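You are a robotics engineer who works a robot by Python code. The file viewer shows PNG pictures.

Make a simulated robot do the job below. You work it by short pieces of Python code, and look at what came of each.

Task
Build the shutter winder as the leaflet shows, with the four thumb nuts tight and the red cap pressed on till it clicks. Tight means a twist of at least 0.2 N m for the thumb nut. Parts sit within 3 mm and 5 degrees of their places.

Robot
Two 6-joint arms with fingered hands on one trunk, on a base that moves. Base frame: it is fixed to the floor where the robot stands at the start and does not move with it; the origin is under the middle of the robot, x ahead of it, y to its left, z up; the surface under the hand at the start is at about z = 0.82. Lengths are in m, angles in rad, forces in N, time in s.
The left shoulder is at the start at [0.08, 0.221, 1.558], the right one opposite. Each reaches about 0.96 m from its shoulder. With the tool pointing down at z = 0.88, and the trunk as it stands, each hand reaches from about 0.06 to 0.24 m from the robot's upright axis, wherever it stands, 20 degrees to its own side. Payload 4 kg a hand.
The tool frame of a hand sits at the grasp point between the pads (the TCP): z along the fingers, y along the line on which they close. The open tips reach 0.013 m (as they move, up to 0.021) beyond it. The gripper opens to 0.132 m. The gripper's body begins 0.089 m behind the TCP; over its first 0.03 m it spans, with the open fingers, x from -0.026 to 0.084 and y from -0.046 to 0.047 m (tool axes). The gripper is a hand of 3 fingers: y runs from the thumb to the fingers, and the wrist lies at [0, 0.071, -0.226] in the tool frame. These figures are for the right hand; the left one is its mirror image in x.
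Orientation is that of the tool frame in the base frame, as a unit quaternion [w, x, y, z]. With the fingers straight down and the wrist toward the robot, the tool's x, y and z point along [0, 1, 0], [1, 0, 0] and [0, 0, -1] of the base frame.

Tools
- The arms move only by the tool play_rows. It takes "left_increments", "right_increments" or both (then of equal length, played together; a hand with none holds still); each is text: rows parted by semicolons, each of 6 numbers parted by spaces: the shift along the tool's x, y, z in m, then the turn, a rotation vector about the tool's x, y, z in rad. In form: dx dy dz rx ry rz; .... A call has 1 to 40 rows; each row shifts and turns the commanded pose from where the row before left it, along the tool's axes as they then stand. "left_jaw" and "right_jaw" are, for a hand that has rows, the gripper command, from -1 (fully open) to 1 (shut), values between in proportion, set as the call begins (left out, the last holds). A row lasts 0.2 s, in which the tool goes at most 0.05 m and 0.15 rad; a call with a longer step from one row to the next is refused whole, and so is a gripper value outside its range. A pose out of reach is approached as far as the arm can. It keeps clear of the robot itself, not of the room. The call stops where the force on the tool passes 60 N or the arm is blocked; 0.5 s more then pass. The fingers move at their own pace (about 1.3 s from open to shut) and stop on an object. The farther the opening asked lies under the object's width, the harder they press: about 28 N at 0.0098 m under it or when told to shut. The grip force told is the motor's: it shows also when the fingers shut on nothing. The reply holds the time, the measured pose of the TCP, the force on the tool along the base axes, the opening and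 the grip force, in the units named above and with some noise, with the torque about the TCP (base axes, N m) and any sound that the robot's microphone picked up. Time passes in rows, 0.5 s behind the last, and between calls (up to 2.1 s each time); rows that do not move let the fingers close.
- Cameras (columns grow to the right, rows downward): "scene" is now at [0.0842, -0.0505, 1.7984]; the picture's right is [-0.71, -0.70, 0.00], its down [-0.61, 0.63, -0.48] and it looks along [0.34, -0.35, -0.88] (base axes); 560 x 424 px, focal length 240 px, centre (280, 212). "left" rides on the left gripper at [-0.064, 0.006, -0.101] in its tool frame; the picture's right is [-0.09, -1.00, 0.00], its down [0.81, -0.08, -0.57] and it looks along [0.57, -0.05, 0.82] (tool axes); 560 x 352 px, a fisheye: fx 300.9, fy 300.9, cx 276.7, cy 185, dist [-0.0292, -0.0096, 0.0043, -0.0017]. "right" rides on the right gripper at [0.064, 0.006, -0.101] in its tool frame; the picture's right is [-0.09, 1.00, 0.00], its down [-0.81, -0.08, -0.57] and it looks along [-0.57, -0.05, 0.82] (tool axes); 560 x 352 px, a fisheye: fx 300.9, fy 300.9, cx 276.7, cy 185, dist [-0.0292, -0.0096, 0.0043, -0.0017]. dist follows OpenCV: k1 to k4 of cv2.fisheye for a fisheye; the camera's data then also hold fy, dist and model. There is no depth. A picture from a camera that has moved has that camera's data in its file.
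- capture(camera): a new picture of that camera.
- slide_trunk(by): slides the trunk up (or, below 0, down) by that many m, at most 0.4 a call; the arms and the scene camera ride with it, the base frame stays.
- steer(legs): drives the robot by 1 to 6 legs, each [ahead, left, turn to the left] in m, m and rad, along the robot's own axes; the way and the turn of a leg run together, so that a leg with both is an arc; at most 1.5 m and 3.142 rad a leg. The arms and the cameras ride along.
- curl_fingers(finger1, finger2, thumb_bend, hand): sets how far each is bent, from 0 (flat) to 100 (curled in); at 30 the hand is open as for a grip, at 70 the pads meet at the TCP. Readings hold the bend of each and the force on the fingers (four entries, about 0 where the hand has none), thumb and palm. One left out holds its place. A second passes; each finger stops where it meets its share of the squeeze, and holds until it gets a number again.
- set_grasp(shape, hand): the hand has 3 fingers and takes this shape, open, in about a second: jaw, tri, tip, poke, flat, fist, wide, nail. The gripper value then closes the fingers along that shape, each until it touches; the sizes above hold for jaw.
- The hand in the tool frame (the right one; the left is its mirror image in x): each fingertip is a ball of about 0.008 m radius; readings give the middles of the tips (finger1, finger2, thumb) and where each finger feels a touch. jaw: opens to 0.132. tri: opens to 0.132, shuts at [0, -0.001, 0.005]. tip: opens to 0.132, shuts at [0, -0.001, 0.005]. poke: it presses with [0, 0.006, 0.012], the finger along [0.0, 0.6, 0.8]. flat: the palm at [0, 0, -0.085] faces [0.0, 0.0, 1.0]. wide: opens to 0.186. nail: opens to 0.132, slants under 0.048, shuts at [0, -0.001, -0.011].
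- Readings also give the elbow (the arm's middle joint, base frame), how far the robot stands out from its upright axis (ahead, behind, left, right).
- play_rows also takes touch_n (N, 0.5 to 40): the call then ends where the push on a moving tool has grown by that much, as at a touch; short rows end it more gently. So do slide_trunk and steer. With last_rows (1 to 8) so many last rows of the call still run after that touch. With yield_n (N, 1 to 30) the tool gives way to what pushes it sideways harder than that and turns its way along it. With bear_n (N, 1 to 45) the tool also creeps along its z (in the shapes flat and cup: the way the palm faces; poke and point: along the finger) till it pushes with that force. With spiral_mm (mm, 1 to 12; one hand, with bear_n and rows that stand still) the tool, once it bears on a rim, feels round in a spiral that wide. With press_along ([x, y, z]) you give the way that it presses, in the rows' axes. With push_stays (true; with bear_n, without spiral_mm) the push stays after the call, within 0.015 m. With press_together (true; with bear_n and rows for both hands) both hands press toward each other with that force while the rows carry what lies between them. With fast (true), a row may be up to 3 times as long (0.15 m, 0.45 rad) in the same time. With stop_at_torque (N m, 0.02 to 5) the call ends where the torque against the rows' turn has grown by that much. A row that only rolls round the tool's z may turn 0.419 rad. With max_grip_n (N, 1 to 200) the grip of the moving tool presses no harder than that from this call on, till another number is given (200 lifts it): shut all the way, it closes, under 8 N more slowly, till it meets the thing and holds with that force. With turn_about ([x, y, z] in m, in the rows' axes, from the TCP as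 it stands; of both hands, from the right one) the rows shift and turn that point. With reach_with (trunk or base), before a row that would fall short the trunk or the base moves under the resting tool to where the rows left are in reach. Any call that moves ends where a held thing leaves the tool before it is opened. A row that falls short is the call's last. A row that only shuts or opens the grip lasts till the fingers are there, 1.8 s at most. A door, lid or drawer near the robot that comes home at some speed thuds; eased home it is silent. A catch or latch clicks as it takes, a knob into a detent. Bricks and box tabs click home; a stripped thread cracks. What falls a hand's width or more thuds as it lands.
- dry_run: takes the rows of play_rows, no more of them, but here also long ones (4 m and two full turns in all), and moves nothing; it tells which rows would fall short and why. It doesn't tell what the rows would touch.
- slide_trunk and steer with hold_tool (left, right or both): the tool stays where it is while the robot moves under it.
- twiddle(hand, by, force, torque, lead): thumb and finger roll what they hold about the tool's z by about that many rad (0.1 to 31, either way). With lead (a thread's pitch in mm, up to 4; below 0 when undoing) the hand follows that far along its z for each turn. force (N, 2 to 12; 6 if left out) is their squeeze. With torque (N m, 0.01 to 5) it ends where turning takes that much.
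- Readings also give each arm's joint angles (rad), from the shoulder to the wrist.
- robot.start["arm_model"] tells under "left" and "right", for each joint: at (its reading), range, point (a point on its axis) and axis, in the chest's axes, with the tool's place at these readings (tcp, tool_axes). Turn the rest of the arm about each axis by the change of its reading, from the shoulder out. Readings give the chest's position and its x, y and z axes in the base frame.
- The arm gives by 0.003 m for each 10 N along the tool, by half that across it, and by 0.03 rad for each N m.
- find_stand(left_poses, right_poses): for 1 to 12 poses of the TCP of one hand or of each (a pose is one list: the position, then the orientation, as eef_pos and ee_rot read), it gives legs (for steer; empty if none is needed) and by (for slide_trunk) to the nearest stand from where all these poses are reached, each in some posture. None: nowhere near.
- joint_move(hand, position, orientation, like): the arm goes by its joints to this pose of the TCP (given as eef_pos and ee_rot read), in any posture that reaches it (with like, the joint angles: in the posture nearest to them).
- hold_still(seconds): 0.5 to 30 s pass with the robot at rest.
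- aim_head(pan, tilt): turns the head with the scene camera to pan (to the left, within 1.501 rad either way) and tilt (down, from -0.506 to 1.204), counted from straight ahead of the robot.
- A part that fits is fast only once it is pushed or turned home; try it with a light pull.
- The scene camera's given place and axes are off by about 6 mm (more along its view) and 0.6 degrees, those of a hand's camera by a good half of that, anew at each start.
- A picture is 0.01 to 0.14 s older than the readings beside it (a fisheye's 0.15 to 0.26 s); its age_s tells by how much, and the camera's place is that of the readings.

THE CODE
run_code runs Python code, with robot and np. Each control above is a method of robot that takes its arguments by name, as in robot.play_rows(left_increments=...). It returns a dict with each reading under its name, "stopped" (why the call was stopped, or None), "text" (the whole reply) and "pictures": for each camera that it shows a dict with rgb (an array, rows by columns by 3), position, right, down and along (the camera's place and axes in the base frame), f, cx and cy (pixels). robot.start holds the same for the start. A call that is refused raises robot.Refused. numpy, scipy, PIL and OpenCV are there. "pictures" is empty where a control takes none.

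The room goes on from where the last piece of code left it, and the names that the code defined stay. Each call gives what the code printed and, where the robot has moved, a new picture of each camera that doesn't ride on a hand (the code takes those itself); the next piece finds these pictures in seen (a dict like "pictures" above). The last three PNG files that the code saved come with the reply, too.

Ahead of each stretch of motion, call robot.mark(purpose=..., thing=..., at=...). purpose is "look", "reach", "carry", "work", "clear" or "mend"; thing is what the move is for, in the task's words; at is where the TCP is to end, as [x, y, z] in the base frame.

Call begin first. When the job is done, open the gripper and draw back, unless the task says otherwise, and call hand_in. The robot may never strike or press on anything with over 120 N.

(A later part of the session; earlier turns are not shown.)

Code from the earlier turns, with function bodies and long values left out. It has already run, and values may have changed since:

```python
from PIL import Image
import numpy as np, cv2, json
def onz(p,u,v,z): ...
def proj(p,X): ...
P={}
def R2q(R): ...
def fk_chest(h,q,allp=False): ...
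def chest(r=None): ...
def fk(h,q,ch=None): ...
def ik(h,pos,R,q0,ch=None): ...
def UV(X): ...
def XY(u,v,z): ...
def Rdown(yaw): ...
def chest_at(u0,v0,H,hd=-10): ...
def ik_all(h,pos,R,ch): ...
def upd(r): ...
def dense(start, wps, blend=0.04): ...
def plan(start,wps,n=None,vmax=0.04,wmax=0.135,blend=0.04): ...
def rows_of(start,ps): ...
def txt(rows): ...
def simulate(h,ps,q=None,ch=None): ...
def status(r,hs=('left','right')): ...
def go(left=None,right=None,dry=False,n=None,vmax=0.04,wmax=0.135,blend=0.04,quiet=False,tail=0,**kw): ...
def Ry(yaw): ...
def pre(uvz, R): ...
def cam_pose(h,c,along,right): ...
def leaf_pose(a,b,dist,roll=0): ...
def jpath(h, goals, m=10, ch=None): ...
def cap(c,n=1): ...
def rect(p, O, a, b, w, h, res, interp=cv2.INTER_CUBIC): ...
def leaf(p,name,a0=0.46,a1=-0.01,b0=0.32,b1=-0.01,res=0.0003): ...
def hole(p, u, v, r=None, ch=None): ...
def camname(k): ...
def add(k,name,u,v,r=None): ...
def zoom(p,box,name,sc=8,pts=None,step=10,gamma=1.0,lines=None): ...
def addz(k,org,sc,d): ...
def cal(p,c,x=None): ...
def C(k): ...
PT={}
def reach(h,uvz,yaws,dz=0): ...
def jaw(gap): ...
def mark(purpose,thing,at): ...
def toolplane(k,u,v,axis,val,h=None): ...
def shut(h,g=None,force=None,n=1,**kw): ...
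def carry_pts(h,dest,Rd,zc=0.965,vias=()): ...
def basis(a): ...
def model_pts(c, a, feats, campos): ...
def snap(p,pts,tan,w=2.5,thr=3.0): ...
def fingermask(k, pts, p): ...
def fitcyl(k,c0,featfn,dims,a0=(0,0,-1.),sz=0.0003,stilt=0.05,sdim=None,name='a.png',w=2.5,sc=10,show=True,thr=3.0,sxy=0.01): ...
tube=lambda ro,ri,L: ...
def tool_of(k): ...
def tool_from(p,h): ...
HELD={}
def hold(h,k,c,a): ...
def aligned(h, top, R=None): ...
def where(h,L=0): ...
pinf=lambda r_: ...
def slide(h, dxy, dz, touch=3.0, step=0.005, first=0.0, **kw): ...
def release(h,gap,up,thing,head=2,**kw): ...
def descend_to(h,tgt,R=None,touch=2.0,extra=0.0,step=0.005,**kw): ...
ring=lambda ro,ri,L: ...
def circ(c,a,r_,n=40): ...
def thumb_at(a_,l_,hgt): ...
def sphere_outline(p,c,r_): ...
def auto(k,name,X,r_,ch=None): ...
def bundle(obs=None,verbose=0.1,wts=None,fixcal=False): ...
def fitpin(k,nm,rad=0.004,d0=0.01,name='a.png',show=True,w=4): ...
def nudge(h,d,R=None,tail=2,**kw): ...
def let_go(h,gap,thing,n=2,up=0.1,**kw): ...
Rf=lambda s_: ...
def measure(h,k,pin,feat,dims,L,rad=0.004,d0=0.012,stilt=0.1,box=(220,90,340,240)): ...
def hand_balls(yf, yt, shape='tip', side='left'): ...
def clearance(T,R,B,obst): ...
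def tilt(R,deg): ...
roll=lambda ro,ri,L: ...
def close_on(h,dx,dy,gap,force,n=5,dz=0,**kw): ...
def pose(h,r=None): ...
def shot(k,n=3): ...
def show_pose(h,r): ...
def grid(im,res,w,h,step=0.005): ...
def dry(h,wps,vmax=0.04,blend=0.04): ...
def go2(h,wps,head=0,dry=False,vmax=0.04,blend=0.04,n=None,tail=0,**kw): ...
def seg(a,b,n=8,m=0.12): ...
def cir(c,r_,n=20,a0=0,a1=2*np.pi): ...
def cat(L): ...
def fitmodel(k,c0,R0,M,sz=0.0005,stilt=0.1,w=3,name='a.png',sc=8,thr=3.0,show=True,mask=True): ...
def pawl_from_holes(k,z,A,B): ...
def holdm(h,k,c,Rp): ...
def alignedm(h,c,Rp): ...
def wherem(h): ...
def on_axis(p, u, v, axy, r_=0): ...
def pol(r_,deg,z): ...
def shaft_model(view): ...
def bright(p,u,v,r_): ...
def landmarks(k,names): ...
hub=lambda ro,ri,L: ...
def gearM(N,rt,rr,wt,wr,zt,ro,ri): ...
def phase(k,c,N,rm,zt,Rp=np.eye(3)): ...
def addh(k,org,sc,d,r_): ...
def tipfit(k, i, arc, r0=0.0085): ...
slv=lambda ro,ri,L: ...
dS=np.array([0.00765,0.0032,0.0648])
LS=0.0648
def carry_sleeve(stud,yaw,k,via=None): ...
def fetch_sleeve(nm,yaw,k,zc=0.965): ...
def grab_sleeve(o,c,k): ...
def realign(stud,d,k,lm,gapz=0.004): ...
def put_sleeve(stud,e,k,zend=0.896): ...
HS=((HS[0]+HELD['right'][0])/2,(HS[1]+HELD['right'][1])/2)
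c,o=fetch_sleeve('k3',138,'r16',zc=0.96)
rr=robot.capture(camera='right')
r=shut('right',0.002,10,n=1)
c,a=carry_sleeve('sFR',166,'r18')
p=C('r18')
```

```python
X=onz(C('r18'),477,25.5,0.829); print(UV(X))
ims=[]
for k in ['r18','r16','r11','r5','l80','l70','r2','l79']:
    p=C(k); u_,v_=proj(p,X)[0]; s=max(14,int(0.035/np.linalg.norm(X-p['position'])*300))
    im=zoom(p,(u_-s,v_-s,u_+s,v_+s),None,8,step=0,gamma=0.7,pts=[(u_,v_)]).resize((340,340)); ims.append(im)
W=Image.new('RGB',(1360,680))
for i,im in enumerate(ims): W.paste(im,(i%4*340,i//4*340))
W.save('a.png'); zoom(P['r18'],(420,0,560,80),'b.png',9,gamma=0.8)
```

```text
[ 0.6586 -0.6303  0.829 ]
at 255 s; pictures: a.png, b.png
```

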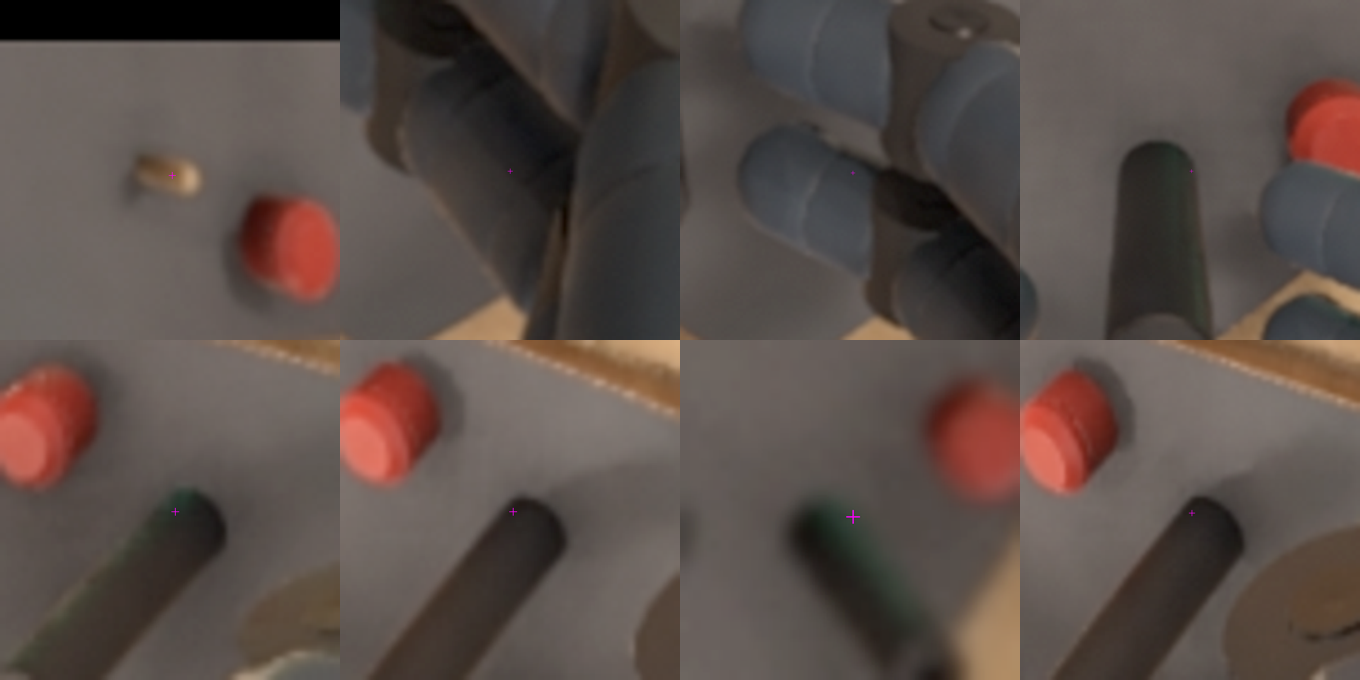

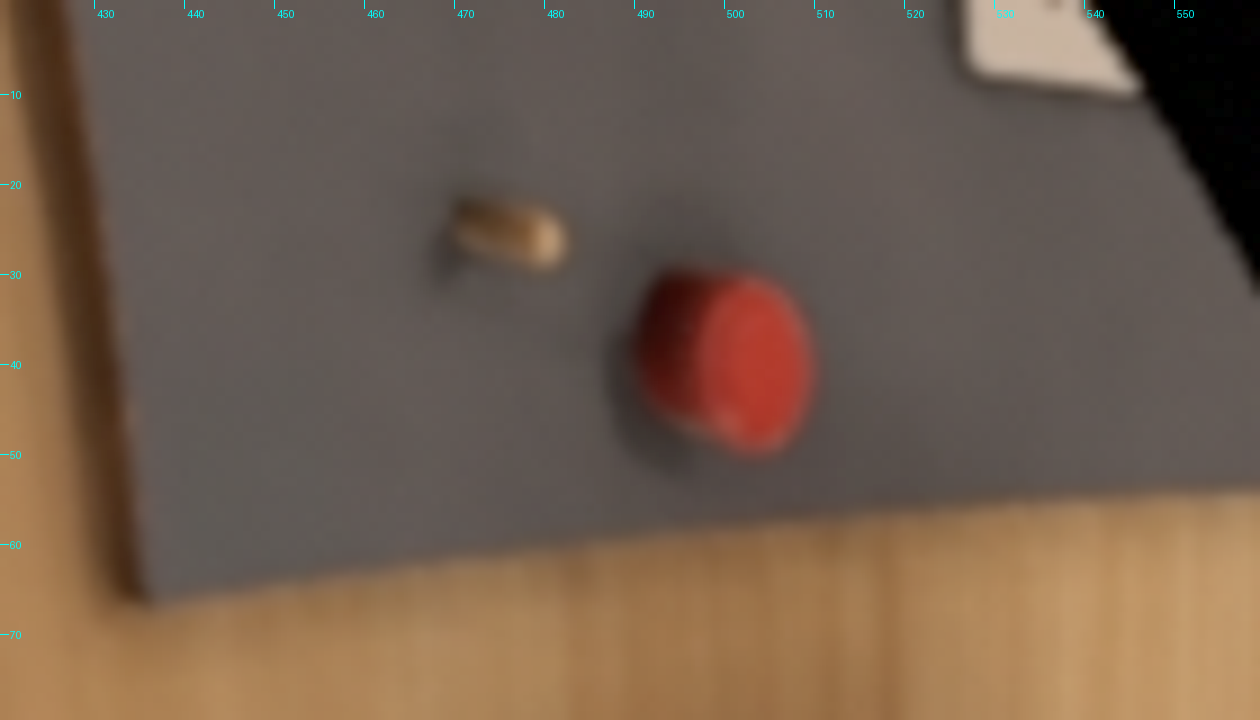

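```python
def studfit(k,nm,d0=0.0,d1=0.078,tip=False,name=None,w=3):
    ft=lambda r_:[('side',d0,d1,r_),('side',d0+0.003,d1-0.003,r_)]+([('far',0.0005,r_)] if tip else [])
    c,_,_=fitcyl(k,PT[nm+'_t'],ft,[0.003],sz=0.00001,stilt=0.0001,w=w,thr=1.0,show=name is not None,name=name or 'a.png',sxy=0.003); return c-PT[nm+'_t']
d1=studfit('r18','sFR',0.022,0.075,name='a.png'); d2=studfit('r18','sNR',0.002,0.075,True,name='b.png'); d3=landmarks('r18',[('sNR_t',5)])
print(UV(d1)*1000,UV(d2)*1000,UV(d3)*1000)
shot('l87'); p=C('l87'); zoom(P['l87'],(150,270,260,352),'c.png',8,gamma=0.7,pts=[proj(p,PT[n_])[0] for n_ in ('sFR_t','sNR_t')])
```

```text
fit top [ 0.8686 -0.6192  0.9116] axis [0. 0.] dims [3.] n 36 rms 0.27
fit top [ 0.787  -0.6252  0.9117] axis [0. 0.] dims [3.] n 53 rms 0.35
  sNR_t [-0.   1.2]
[2.2573 8.0912 0.    ] [ 0.4198  0.7448 -0.    ] [-0.0282  1.2208  0.    ]
at 255 s; pictures: a.png, b.png, c.png
```

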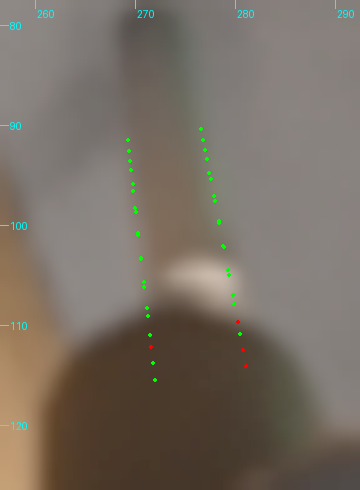

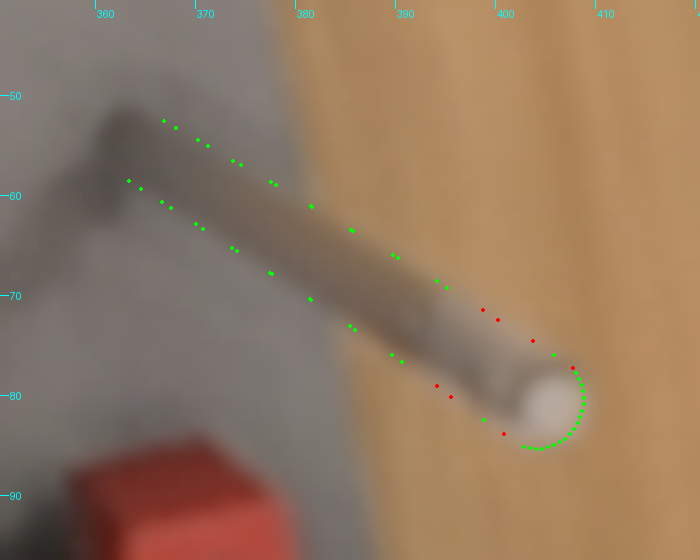

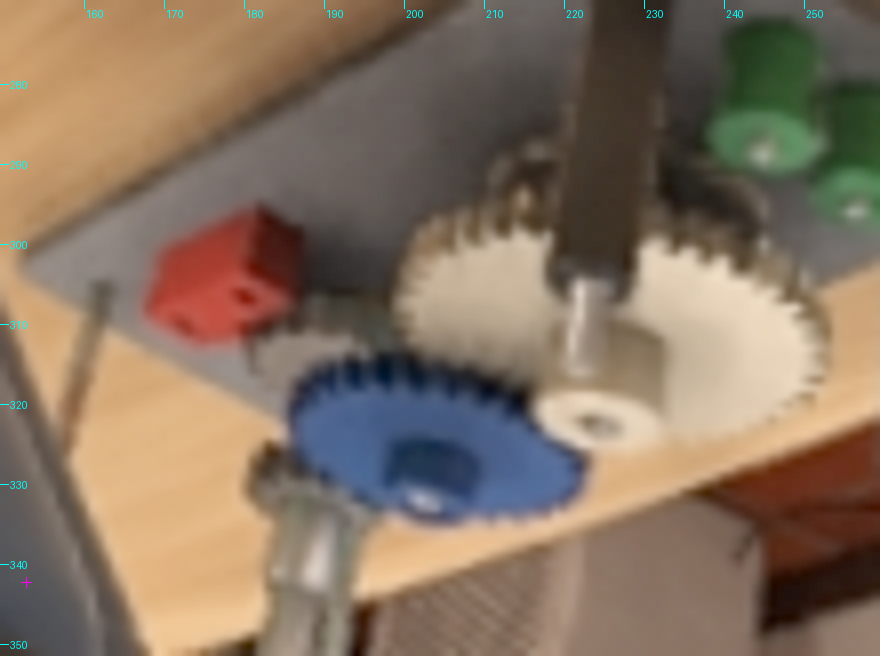

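```python
def realign(stud,d,k,dfn,gapz=0.004):
    ch,ah=HELD['right']; xt=ch[0]+ah[0]*(0.005-ch[2]); bx=pose('right')[1][:,0]*(0.0004-0.6*xt)
    Tt,Rt=aligned('right',PT[stud+'_t']+np.r_[(d-bx)[:2],0]+[0,0,LS+gapz])
    mark('carry','black sleeve',np.r_[Tt[:2],0.895])
    r=nudge('right',Tt-pose('right')[0],Rt,tail=3)
    shot(k); d=dfn(k)
    c0,a0=where('right'); c,a,_=fitcyl(k,c0,slv,dS,a0=a0,sz=0.0004,stilt=0.1,w=3,name='b.png',thr=1.0,sc=8); hold('right',k,c,a)
    e=PT[stud+'_t']+d-bx-(c+a*LS); print('d',np.round(UV(d)*1000,1),'stud-bottom',np.round(UV(e)*1000,1)); return c,a,e
dfn=lambda k:(studfit(k,'sNR',0.002,0.075,True,name='a.png')*2+landmarks(k,[('sNR_t',5)]))/3
c,a,e=realign('sFR',(2*d2+d3)/3,'r19',dfn)
```

```text
t 256.0 None asked [-2.9  2.6 -2.9] moved [-4.   2.2 -3.1] F [0.4, 0.0, -0.7]
fit top [ 0.7867 -0.6251  0.9117] axis [-0.  0.] dims [3.] n 53 rms 0.27
  sNR_t [-0.6  1.3]
fit top [ 0.866  -0.6264  0.9804] axis [-0.011  0.003] dims [ 7.65  3.2  64.8 ] n 77 rms 0.12
in hand (array([-0.0001,  0.0028, -0.0109]), array([-0.0016, -0.0169,  0.9999]))
d [-0.1  1.  -0. ] stud-bottom [ 1.1  0.4 -3.9]
at 256 s; pictures: scene, a.png, b.png
```

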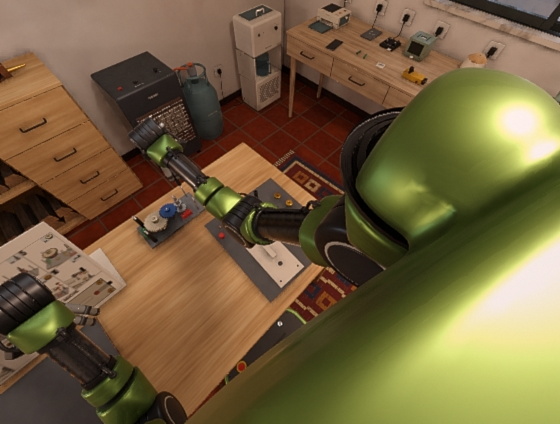

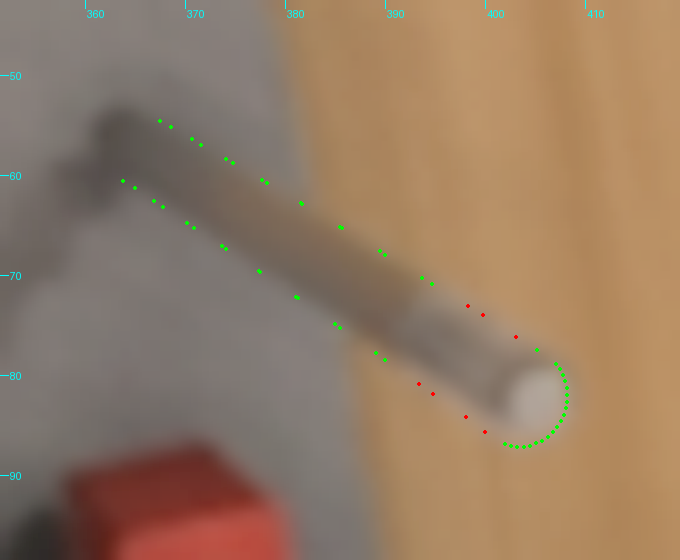

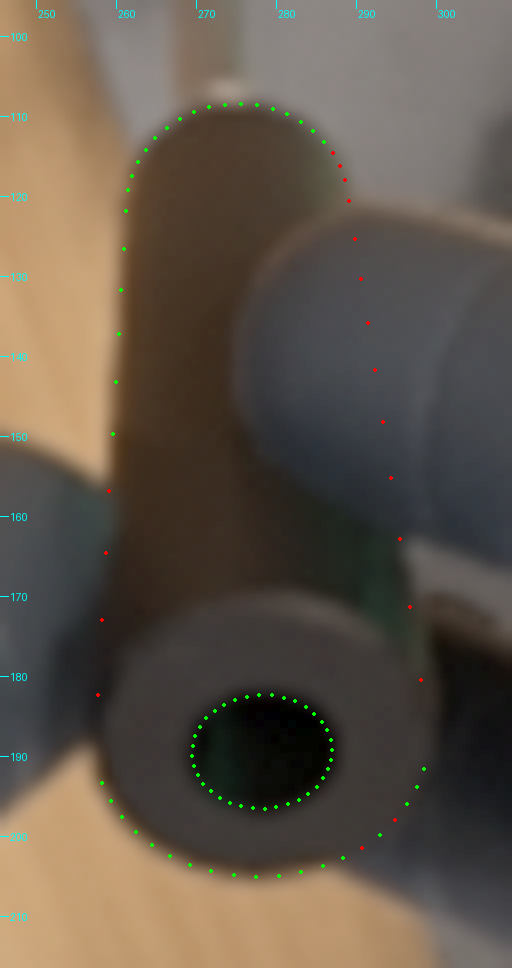

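```python
print(put_sleeve('sFR',e,'r20',zend=0.894))
```

```text
t 260.3 stopped None
right uvz [ 0.8681 -0.6278  0.8943] yaw 165.7 tilt [-0.031  0.004] F [0.0, 0.6, 0.2] T [0.01, -0.03, -0.01] gap 0.0056 gf 6.9
moved [ -0.2897  -0.6603 -75.1   ]
[4.1, 5.1, 0.0, 0.0, 7.3, 0.1]
fit top [ 0.8651 -0.6261  0.9051] axis [ 0.004 -0.012] dims [ 7.65  3.2  64.8 ] n 49 rms 0.18
released 261.6 0.0276 [0.0, 0.1, 0.0, 0.1, 0.0, 0.0]
fit top [ 0.8653 -0.6263  0.8973] axis [0.003 0.001] dims [ 7.65  3.2  64.8 ] n 83 rms 0.15
True
at 262 s; pictures: scene, a.png
```

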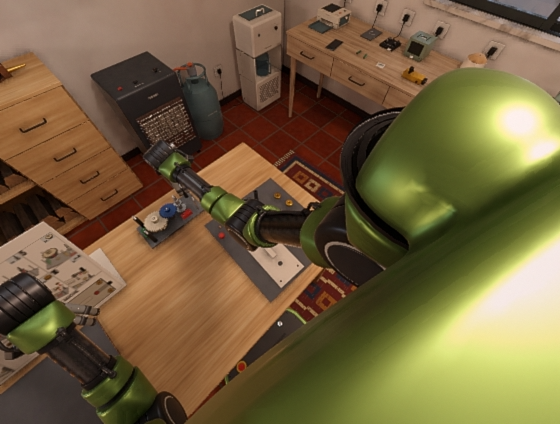

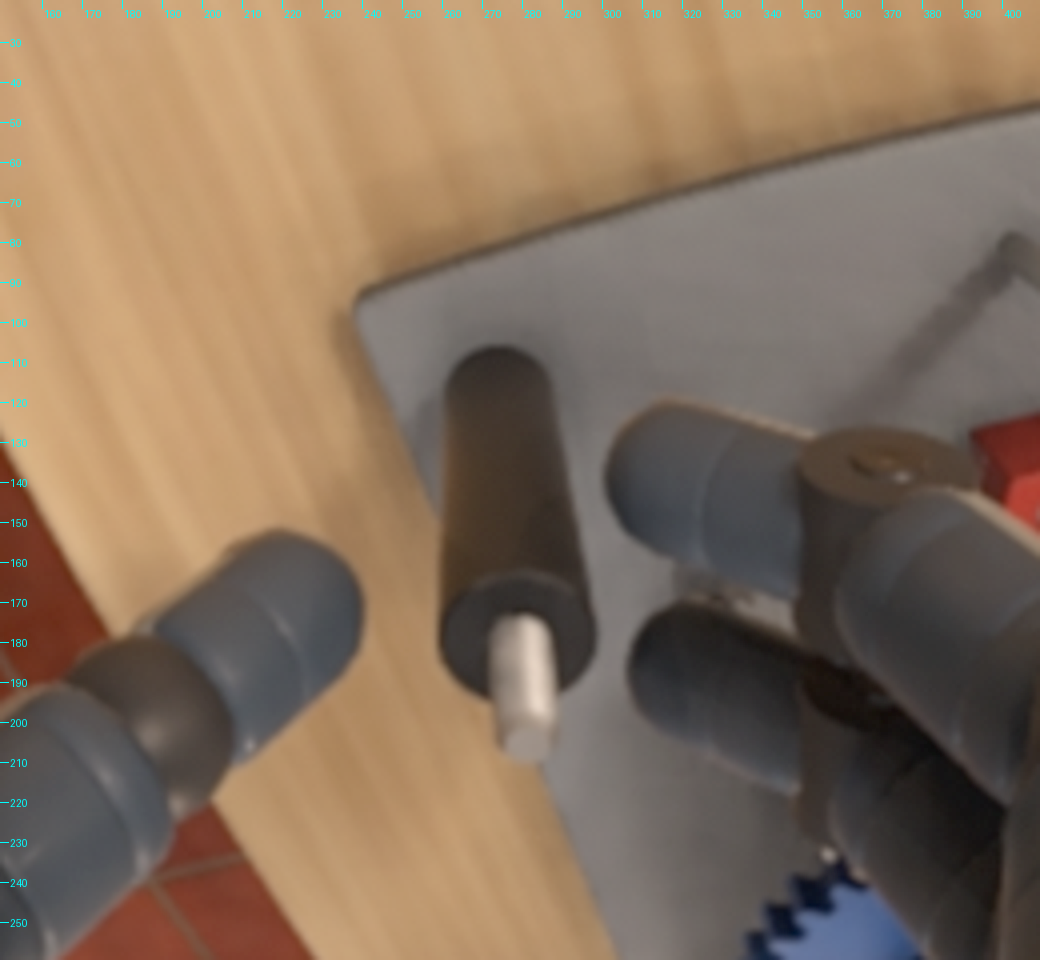

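```python
HS=(np.array([-0.0007,0.0032,-0.011]),np.array([0.007,-0.035,0.9994]))
c,o=fetch_sleeve('k4',130,'r21',zc=0.96)
```

```text
t 264.9 stopped None
right uvz [ 0.6551 -0.8135  0.8831] yaw 130.4 tilt [-0.005  0.002] F [0.0, 0.1, 0.1] T [-0.01, 0.0, 0.01] gap 0.0348 gf 0.0
  err mm [0.2 1.5 0.7] maxerr 0.0000 minmargin 0.22(end 0.48) elbow zmin 1.037 qend [ 0.24  0.06  0.    1.83 -0.39 -1.32 -2.52]
fit top [ 0.653  -0.813   0.8925] axis [-0. -0.] dims [ 7.65  3.2  64.8 ] n 93 rms 0.17
in tool [ 1.4  1.8 -9.4]
at 265 s; pictures: scene, b.png, a.png
```

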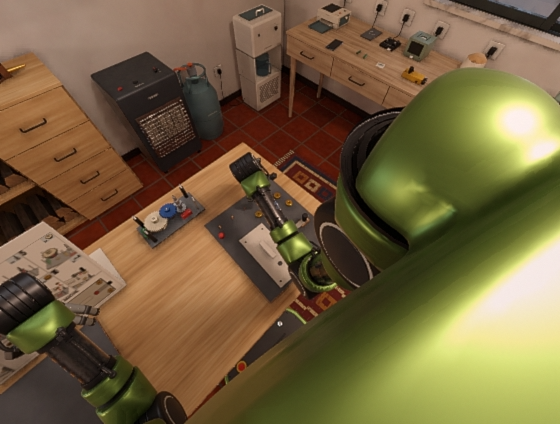

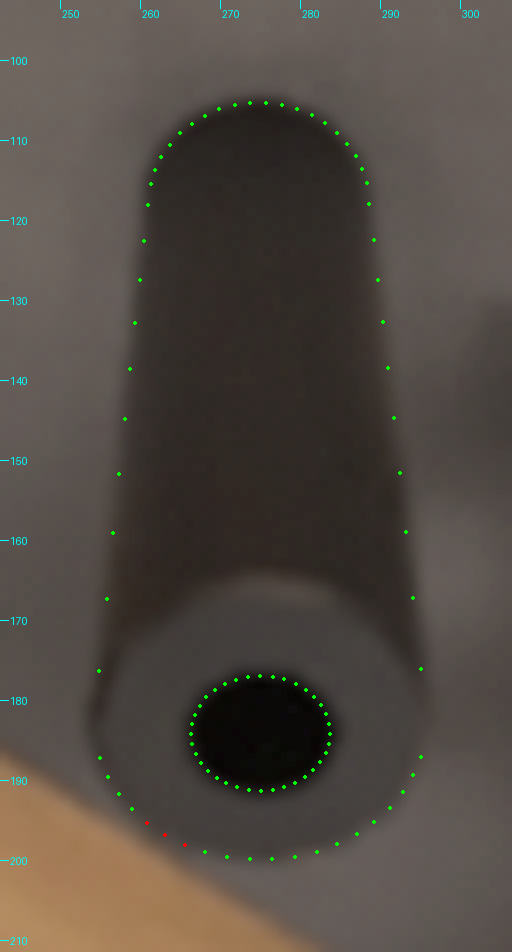

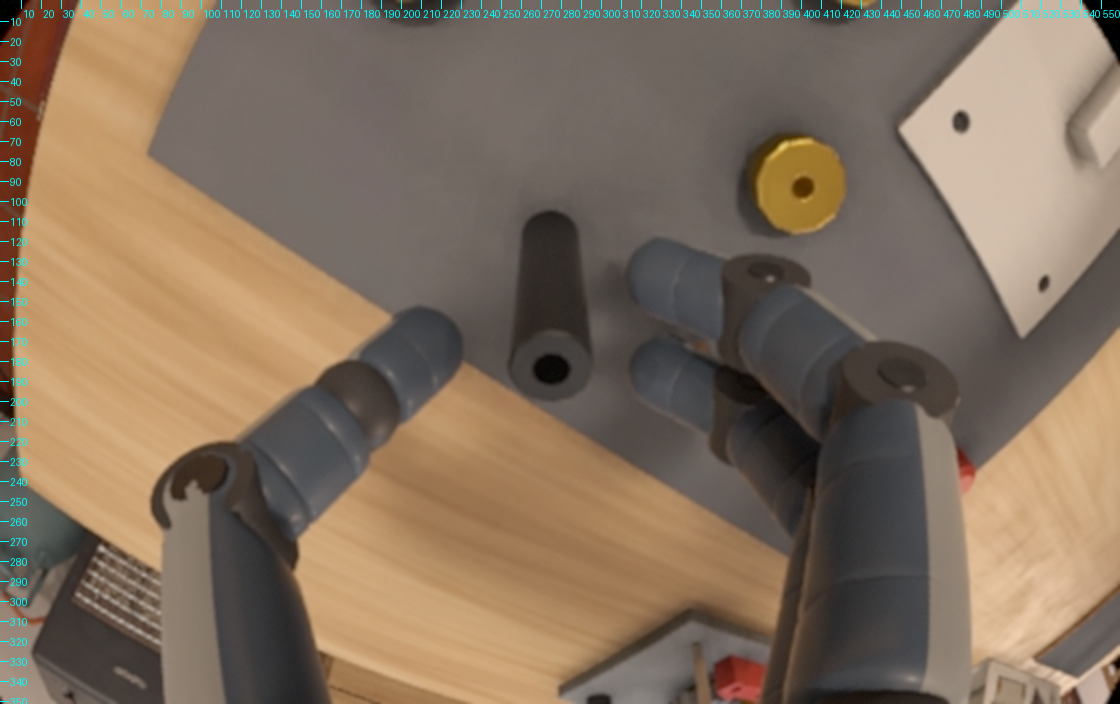

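```python
r=close_on('right',o[0]+0.0005,o[1]-0.0028,0.002,10,n=5)
assert 0.004<r['right_finger_gap']<0.011 and min(r['right_finger forces'][:2])>1.0
shot('r22'); c,a,_=fitcyl('r22',c,slv,dS,sz=0.0003,stilt=0.1,w=5,thr=1.0,show=False); hold('right','r22',c,a)
HELD['right']=(np.r_[HS[0][:2],HELD['right'][0][2]],HS[1])
c,a=carry_sleeve('sNR',145,'r23')
p=C('r23'); zoom(P['r23'],(120,20,360,260),'c.png',4,gamma=0.7,pts=[proj(p,PT[n_])[0] for n_ in ('sFR_t','sFR_b','sNR_t','sNR_b','pM_t','pL_t','cNR','cFR','qR_t','qL_t')]+[proj(p,c+a*LS)[0]])
```

```text
t 266.7 stopped None
right uvz [ 0.655  -0.8151  0.8826] yaw 130.4 tilt [-0.005  0.002] F [-0.9, 0.7, -0.6] T [0.05, 0.05, -0.01] gap 0.0082 gf 9.8
[[0.0115, 0.0098, 0.0049], [-0.0121, 0.0094, 0.0047], [0.0003, -0.0118, 0.0034]] [[0.0061, 0.0076, 0.0045], [-0.0064, 0.0059, 0.0051], [-0.0011, -0.0063, 0.0034]] [4.5, 4.5, 0.0, 0.1, 7.5, 0.0]
fit top [ 0.6551 -0.814   0.8926] axis [-0.019  0.028] dims [ 7.65  3.2  64.8 ] n 75 rms 0.15
in hand (array([-0.0008,  0.0008, -0.0099]), array([-0.0037,  0.0313,  0.9995]))
t 269.6 stopped None
right uvz [ 0.7896 -0.63    0.975 ] yaw 144.7 tilt [-0.022  0.027] F [-0.2, -0.6, -0.1] T [0.0, 0.01, 0.02] gap 0.0076 gf 9.9
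  err mm [ 1.  -1.9  0.5] maxerr 0.0000 minmargin 0.39(end 0.49) elbow zmin 1.037 qend [-0.14  0.44  0.    1.59 -0.42 -1.51 -2.47]
[[0.0125, 0.0089, 0.0054], [-0.0121, 0.0094, 0.0047], [0.0003, -0.0118, 0.0034]] [5.0, 5.4, 0.0, 0.1, 7.8, 0.1]
fit top [ 0.7883 -0.6274  0.9851] axis [0.009 0.006] dims [ 7.65  3.2  64.8 ] n 74 rms 0.23
in hand (array([-0.0015,  0.0028, -0.0101]), array([-0.001 , -0.032 ,  0.9995]))
at 270 s; pictures: scene, a.png, b.png, c.png
```

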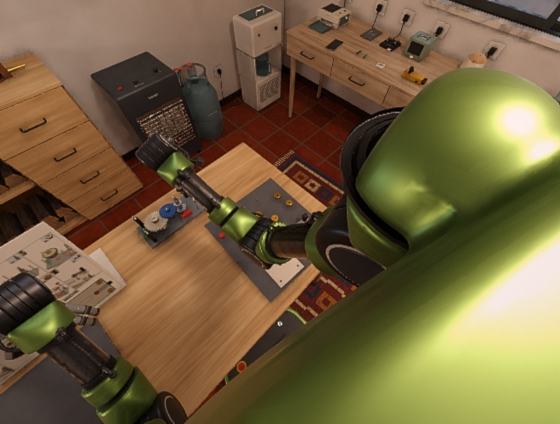

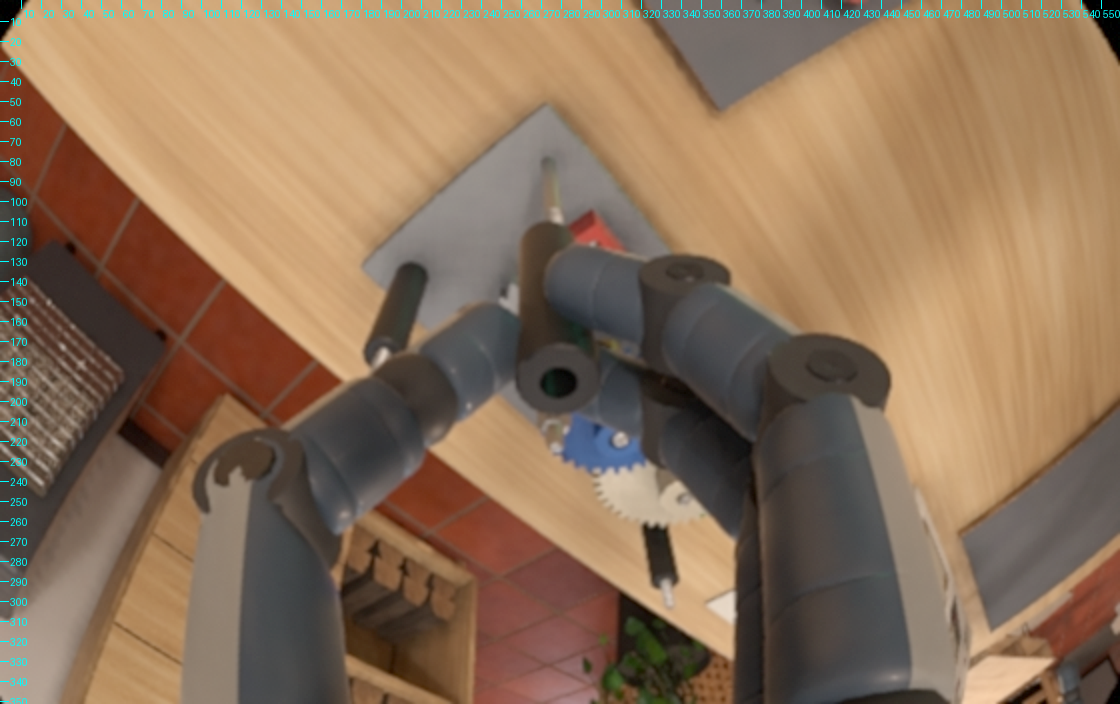

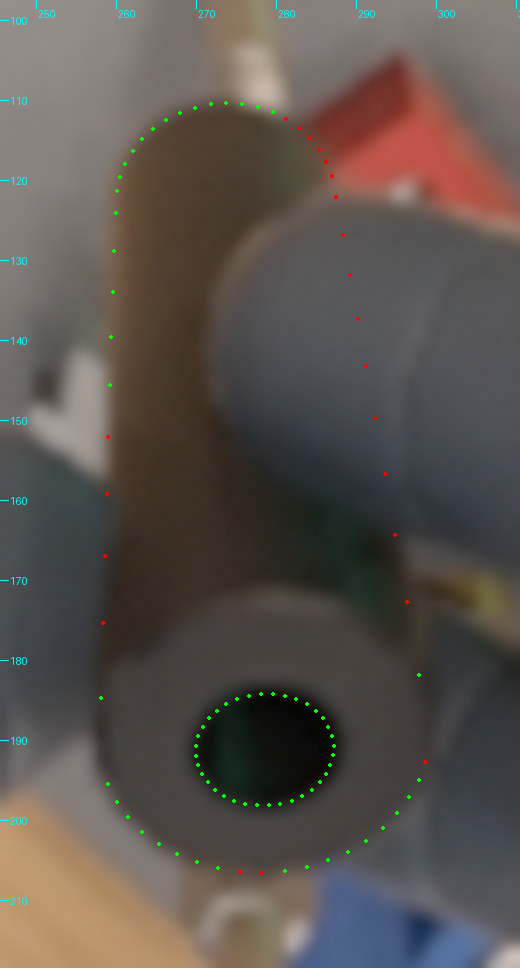

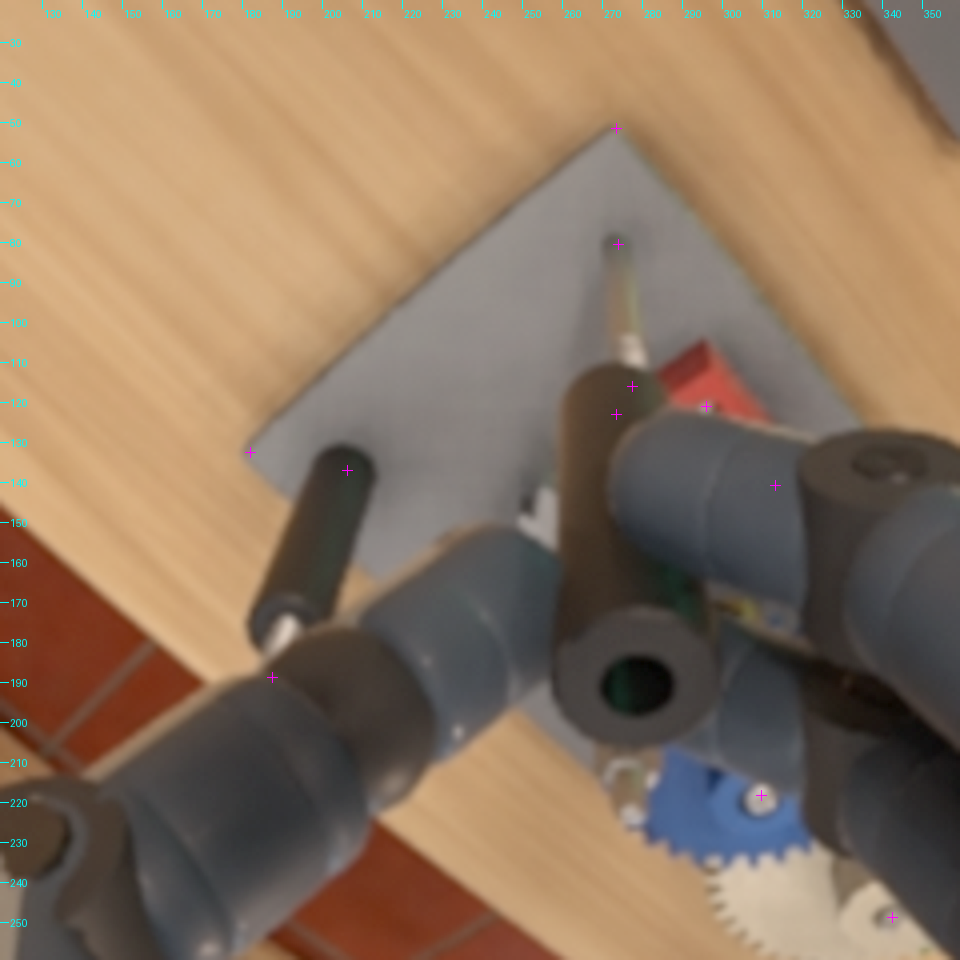

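```python
def dfn(k):
    c1,_,_=fitcyl(k,PT['sFR_b']+[0,0,LS],lambda ro,L:[('near',L,ro),('side',0.004,L-0.002,ro)],[0.00765,LS],sz=0.00001,stilt=0.0001,w=3,thr=1.0,name='c.png')
    d1=c1-(PT['sFR_b']+[0,0,LS]); d2=landmarks(k,[('pM_t',5)]); print(np.round(UV(d1)*1000,1)); return (d1+d2)/2
d=dfn('r23'); print(np.round(UV(PT['sNR_t']+d-(c+a*LS))*1000,1))
c,a,e=realign('sNR',d,'r24',dfn)
```

```text
fit top [ 0.8681 -0.6269  0.8968] axis [ 0. -0.] dims [ 7.65 64.8 ] n 36 rms 0.13
  pM_t [0.6 0.8]
[ 1.7  0.4 -0. ]
[-1.2  1.7 -8.6]
t 270.5 None asked [ 0.   3.1 -4.6] moved [-0.4  2.6 -4.2] F [-0.9, -0.5, 0.0]
fit top [ 0.8676 -0.6276  0.8968] axis [ 0. -0.] dims [ 7.65 64.8 ] n 37 rms 0.18
  pM_t [0.4 0.8]
[ 1.2 -0.3 -0. ]
fit top [ 0.788  -0.6248  0.981 ] axis [-0.001  0.002] dims [ 7.65  3.2  64.8 ] n 76 rms 0.21
in hand (array([-0.0014,  0.0028, -0.0102]), array([-0.0021, -0.032 ,  0.9995]))
d [ 0.8  0.2 -0. ] stud-bottom [ 0.1  0.1 -4.5]
at 271 s; pictures: scene, c.png, b.png
```

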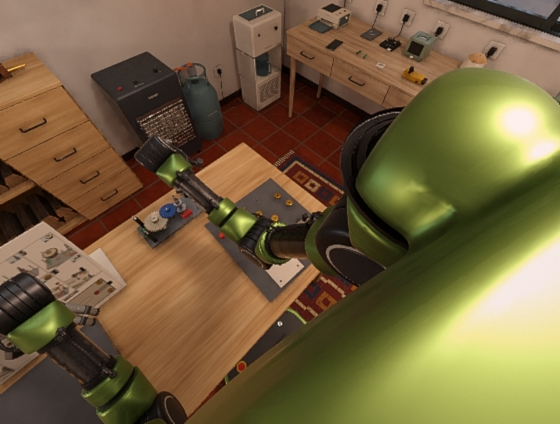

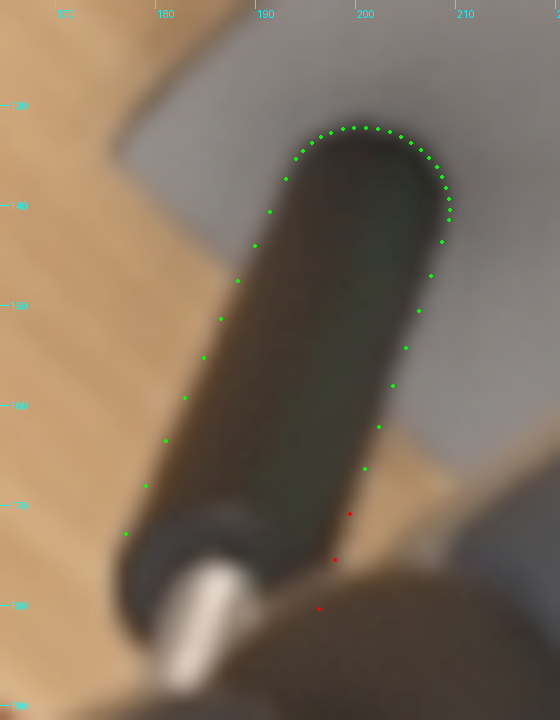

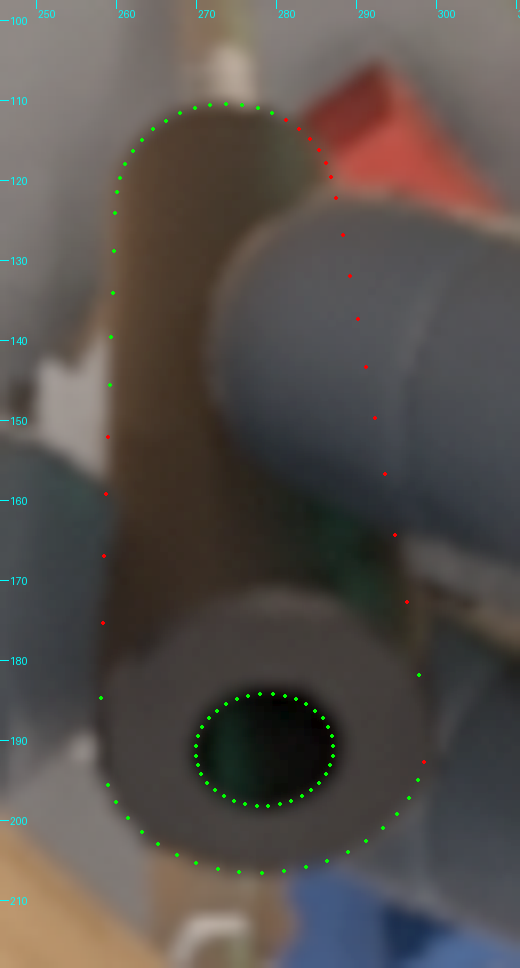

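```python
print(put_sleeve('sNR',None,'r25',zend=0.892))
shot('l88'); zoom(P['l88'],(0,180,300,352),'b.png',4,gamma=0.7)
zoom(seen['scene'],(220,170,340,310),'c.png',7,gamma=0.8)
```

```text
t 271.8 stopped stopped in row 4 (right hand): the force on the tool changed by as much as was asked; the commanded pose now lies on the row's line, as far along as the tool got
right uvz [ 0.7909 -0.6267  0.9655] yaw 144.6 tilt [-0.034  0.016] F [0.2, -0.1, 0.4] T [0.07, 0.01, 0.0] gap 0.0081 gf 10.4
moved [ 1.7032  0.7065 -5.3   ]
[6.1, 6.9, 0.1, 0.0, 8.5, 0.0]
fit top [ 0.7895 -0.6235  0.9765] axis [-0.    -0.017] dims [ 7.65  3.2  64.8 ] n 77 rms 0.23
False
at 272 s; pictures: scene, a.png, b.png, c.png
```

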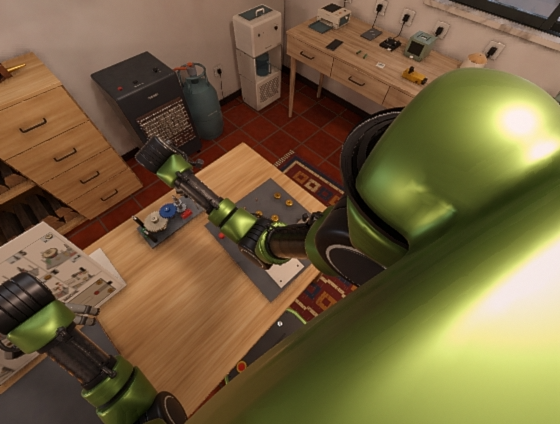

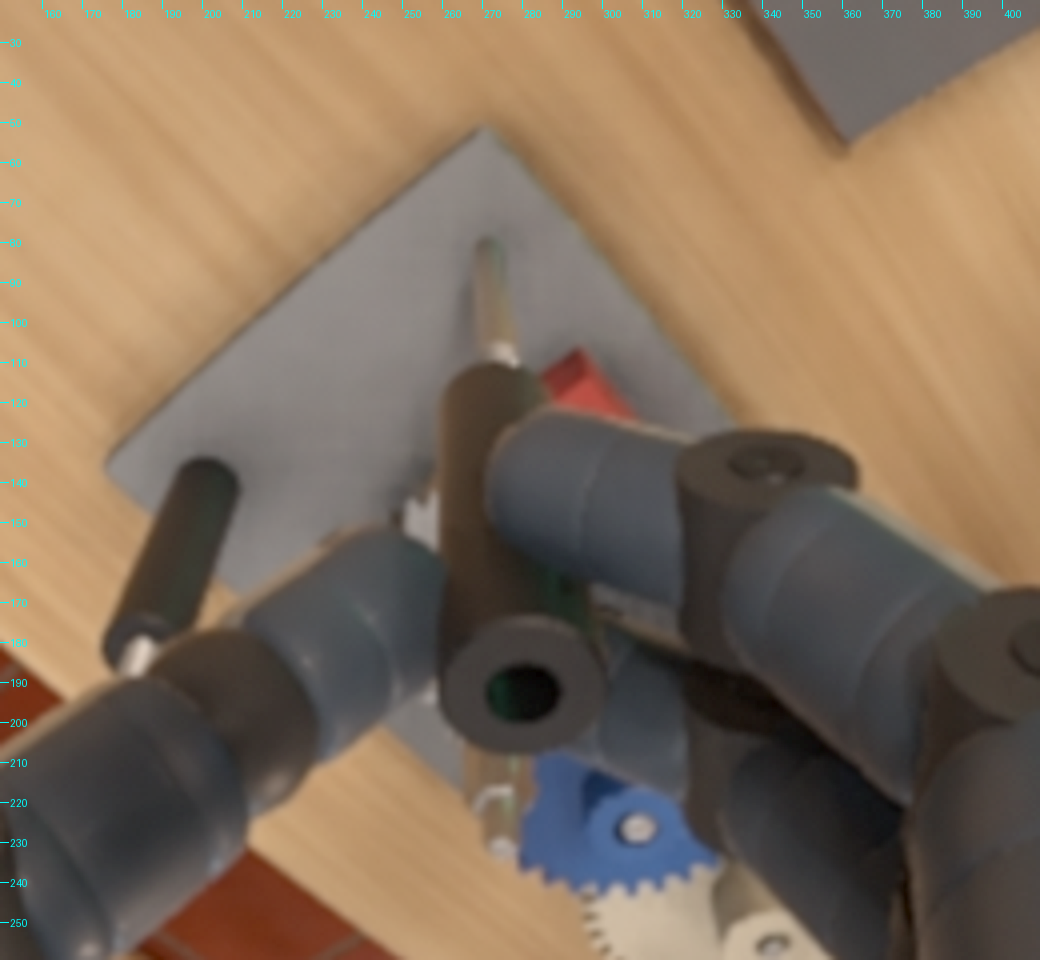

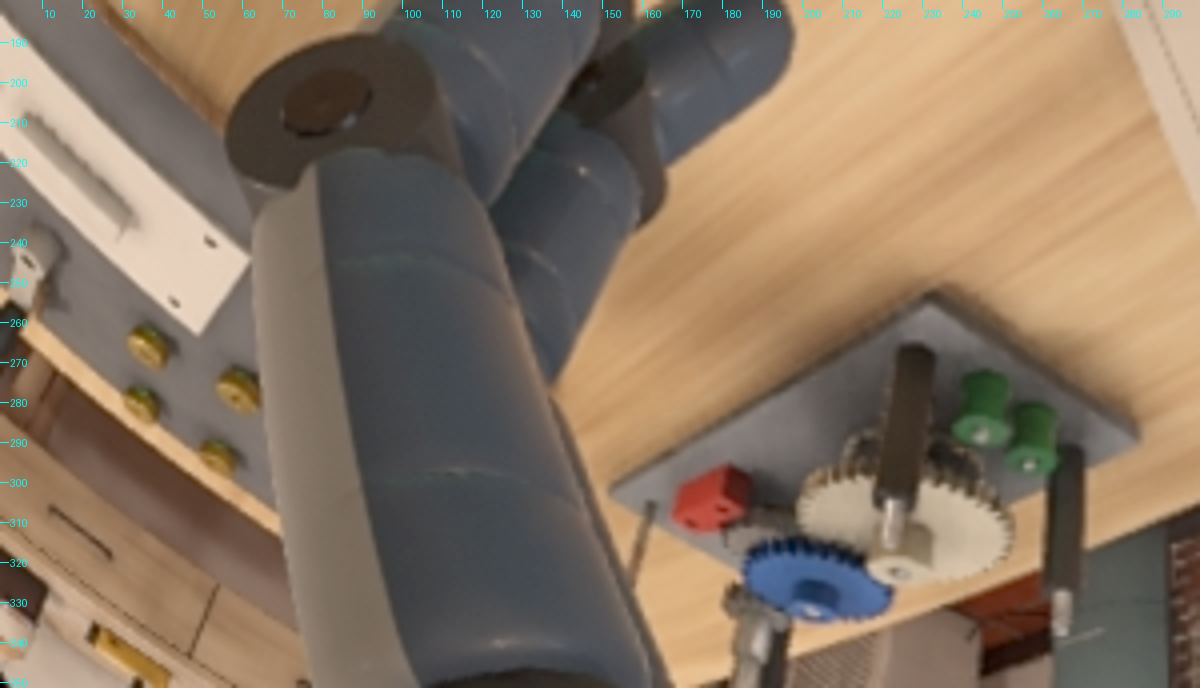

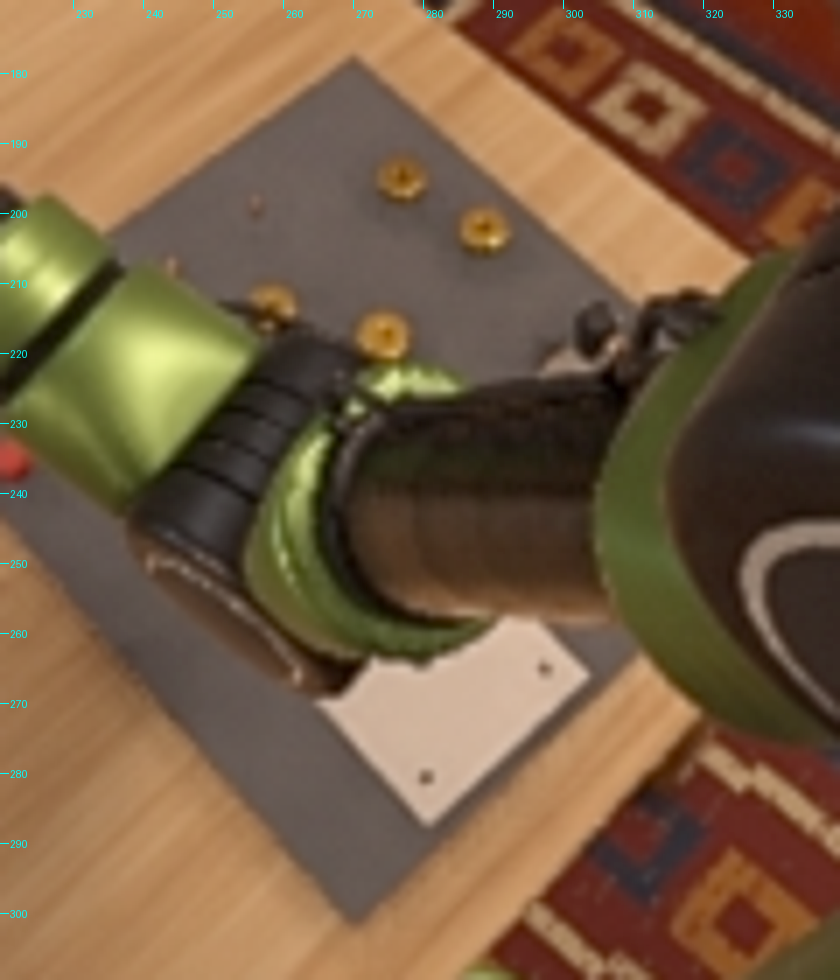

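```python
def studline(k,nm,c,d0=0.03,d1=0.077,name='a.png'):
    # offset of the stud across the line of sight, from its two side edges
    p=C(k); v=PT[nm+'_t']-p['position']; v[2]=0; v/=np.linalg.norm(v); n_=np.cross([0,0,1],v); s=0
    for w in (3,2,1.5):
        pts,tan,_=model_pts(PT[nm+'_t']+n_*s,np.array([0,0,-1.]),[('side',d0,d1,0.003),('side',d0+0.002,d1-0.002,0.003)],p['position']); E,nr,ok=snap(p,pts,tan,w,1.0)
        J=((proj(p,pts+n_*1e-3)-proj(p,pts))*nr).sum(1); e=((E-proj(p,pts))*nr).sum(1)/J*1e-3; sd=np.tile(np.repeat([0,1],10),2)
        s+=np.mean([np.median(e[ok&(sd==j)]) for j in (0,1)])
    uv=proj(p,pts); zoom(p,(*(uv.min(0)-20),*(uv.max(0)+25)),name,10,pts=list(uv)+[proj(p,c)[0],proj(p,PT[nm+'_t']+n_*s)[0]],gamma=0.8)
    return n_,s,v
c0,a0=where('right'); c,a,_=fitcyl('r25',c0,slv,dS,a0=a0,sz=0.0007,stilt=0.1,w=3,thr=1.0,show=False); hold('right','r25',c,a)
n_,s,v=studline('r25','sNR',c+a*LS); d=dfn('r25'); bot=c+a*LS
print('across',(PT['sNR_t']+n_*s-bot)@n_*1000,'landmarks across',(PT['sNR_t']+d-bot)@n_*1000,'along',(PT['sNR_t']+d-bot)@v*1000,UV(n_),UV(v))
for k,nm in (('r24','sNR'),('r23','sNR'),('r19','sFR'),('r14','sNL'),('r8','sFL')):
    n2,s2,v2=studline(k,nm,PT[nm+'_t'],name='b.png'); print(k,s2*1000)
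```

```text
fit top [ 0.7897 -0.6233  0.9761] axis [-0.002 -0.019] dims [ 7.65  3.2  64.8 ] n 76 rms 0.27
in hand (array([-0.0021,  0.0033, -0.0105]), array([ 0.0151, -0.0416,  0.999 ]))
fit top [ 0.8684 -0.6268  0.8968] axis [ 0. -0.] dims [ 7.65 64.8 ] n 36 rms 0.16
  pM_t [1.2 1.3]
[ 2.   0.5 -0. ]
across 0.911674869073253 landmarks across 0.8870092428333575 along -1.23257612164706 [-0.8144  0.5804  0.    ] [0.5804 0.8144 0.    ]
numpy/_core/fromnumeric.py:3860: RuntimeWarning: Mean of empty slice.
  return _methods._mean(a, axis=axis, dtype=dtype,
numpy/_core/_methods.py:144: RuntimeWarning: invalid value encountered in scalar divide
  ret = ret.dtype.type(ret / rcount)
Traceback (most recent call last):
  File "code158", line 14, in <module>
    n2,s2,v2=studline(k,nm,PT[nm+'_t'],name='b.png'); print(k,s2*1000)
             ~~~~~~~~^^^^^^^^^^^^^^^^^^^^^^^^^^^^^^^
  File "code158", line 8, in studline
    uv=proj(p,pts); zoom(p,(*(uv.min(0)-20),*(uv.max(0)+25)),name,10,pts=list(uv)+[proj(p,c)[0],proj(p,PT[nm+'_t']+n_*s)[0]],gamma=0.8)
                    ~~~~^^^^^^^^^^^^^^^^^^^^^^^^^^^^^^^^^^^^^^^^^^^^^^^^^^^^^^^^^^^^^^^^^^^^^^^^^^^^^^^^^^^^^^^^^^^^^^^^^^^^^^^^^^^^^^^
  File "code16", line 4, in zoom
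    x0,y0,x1,y1=[int(round(b)) for b in box]
                     ~~~~~^^^
ValueError: cannot convert float NaN to integer
at 272 s; pictures: a.png, c.png
```

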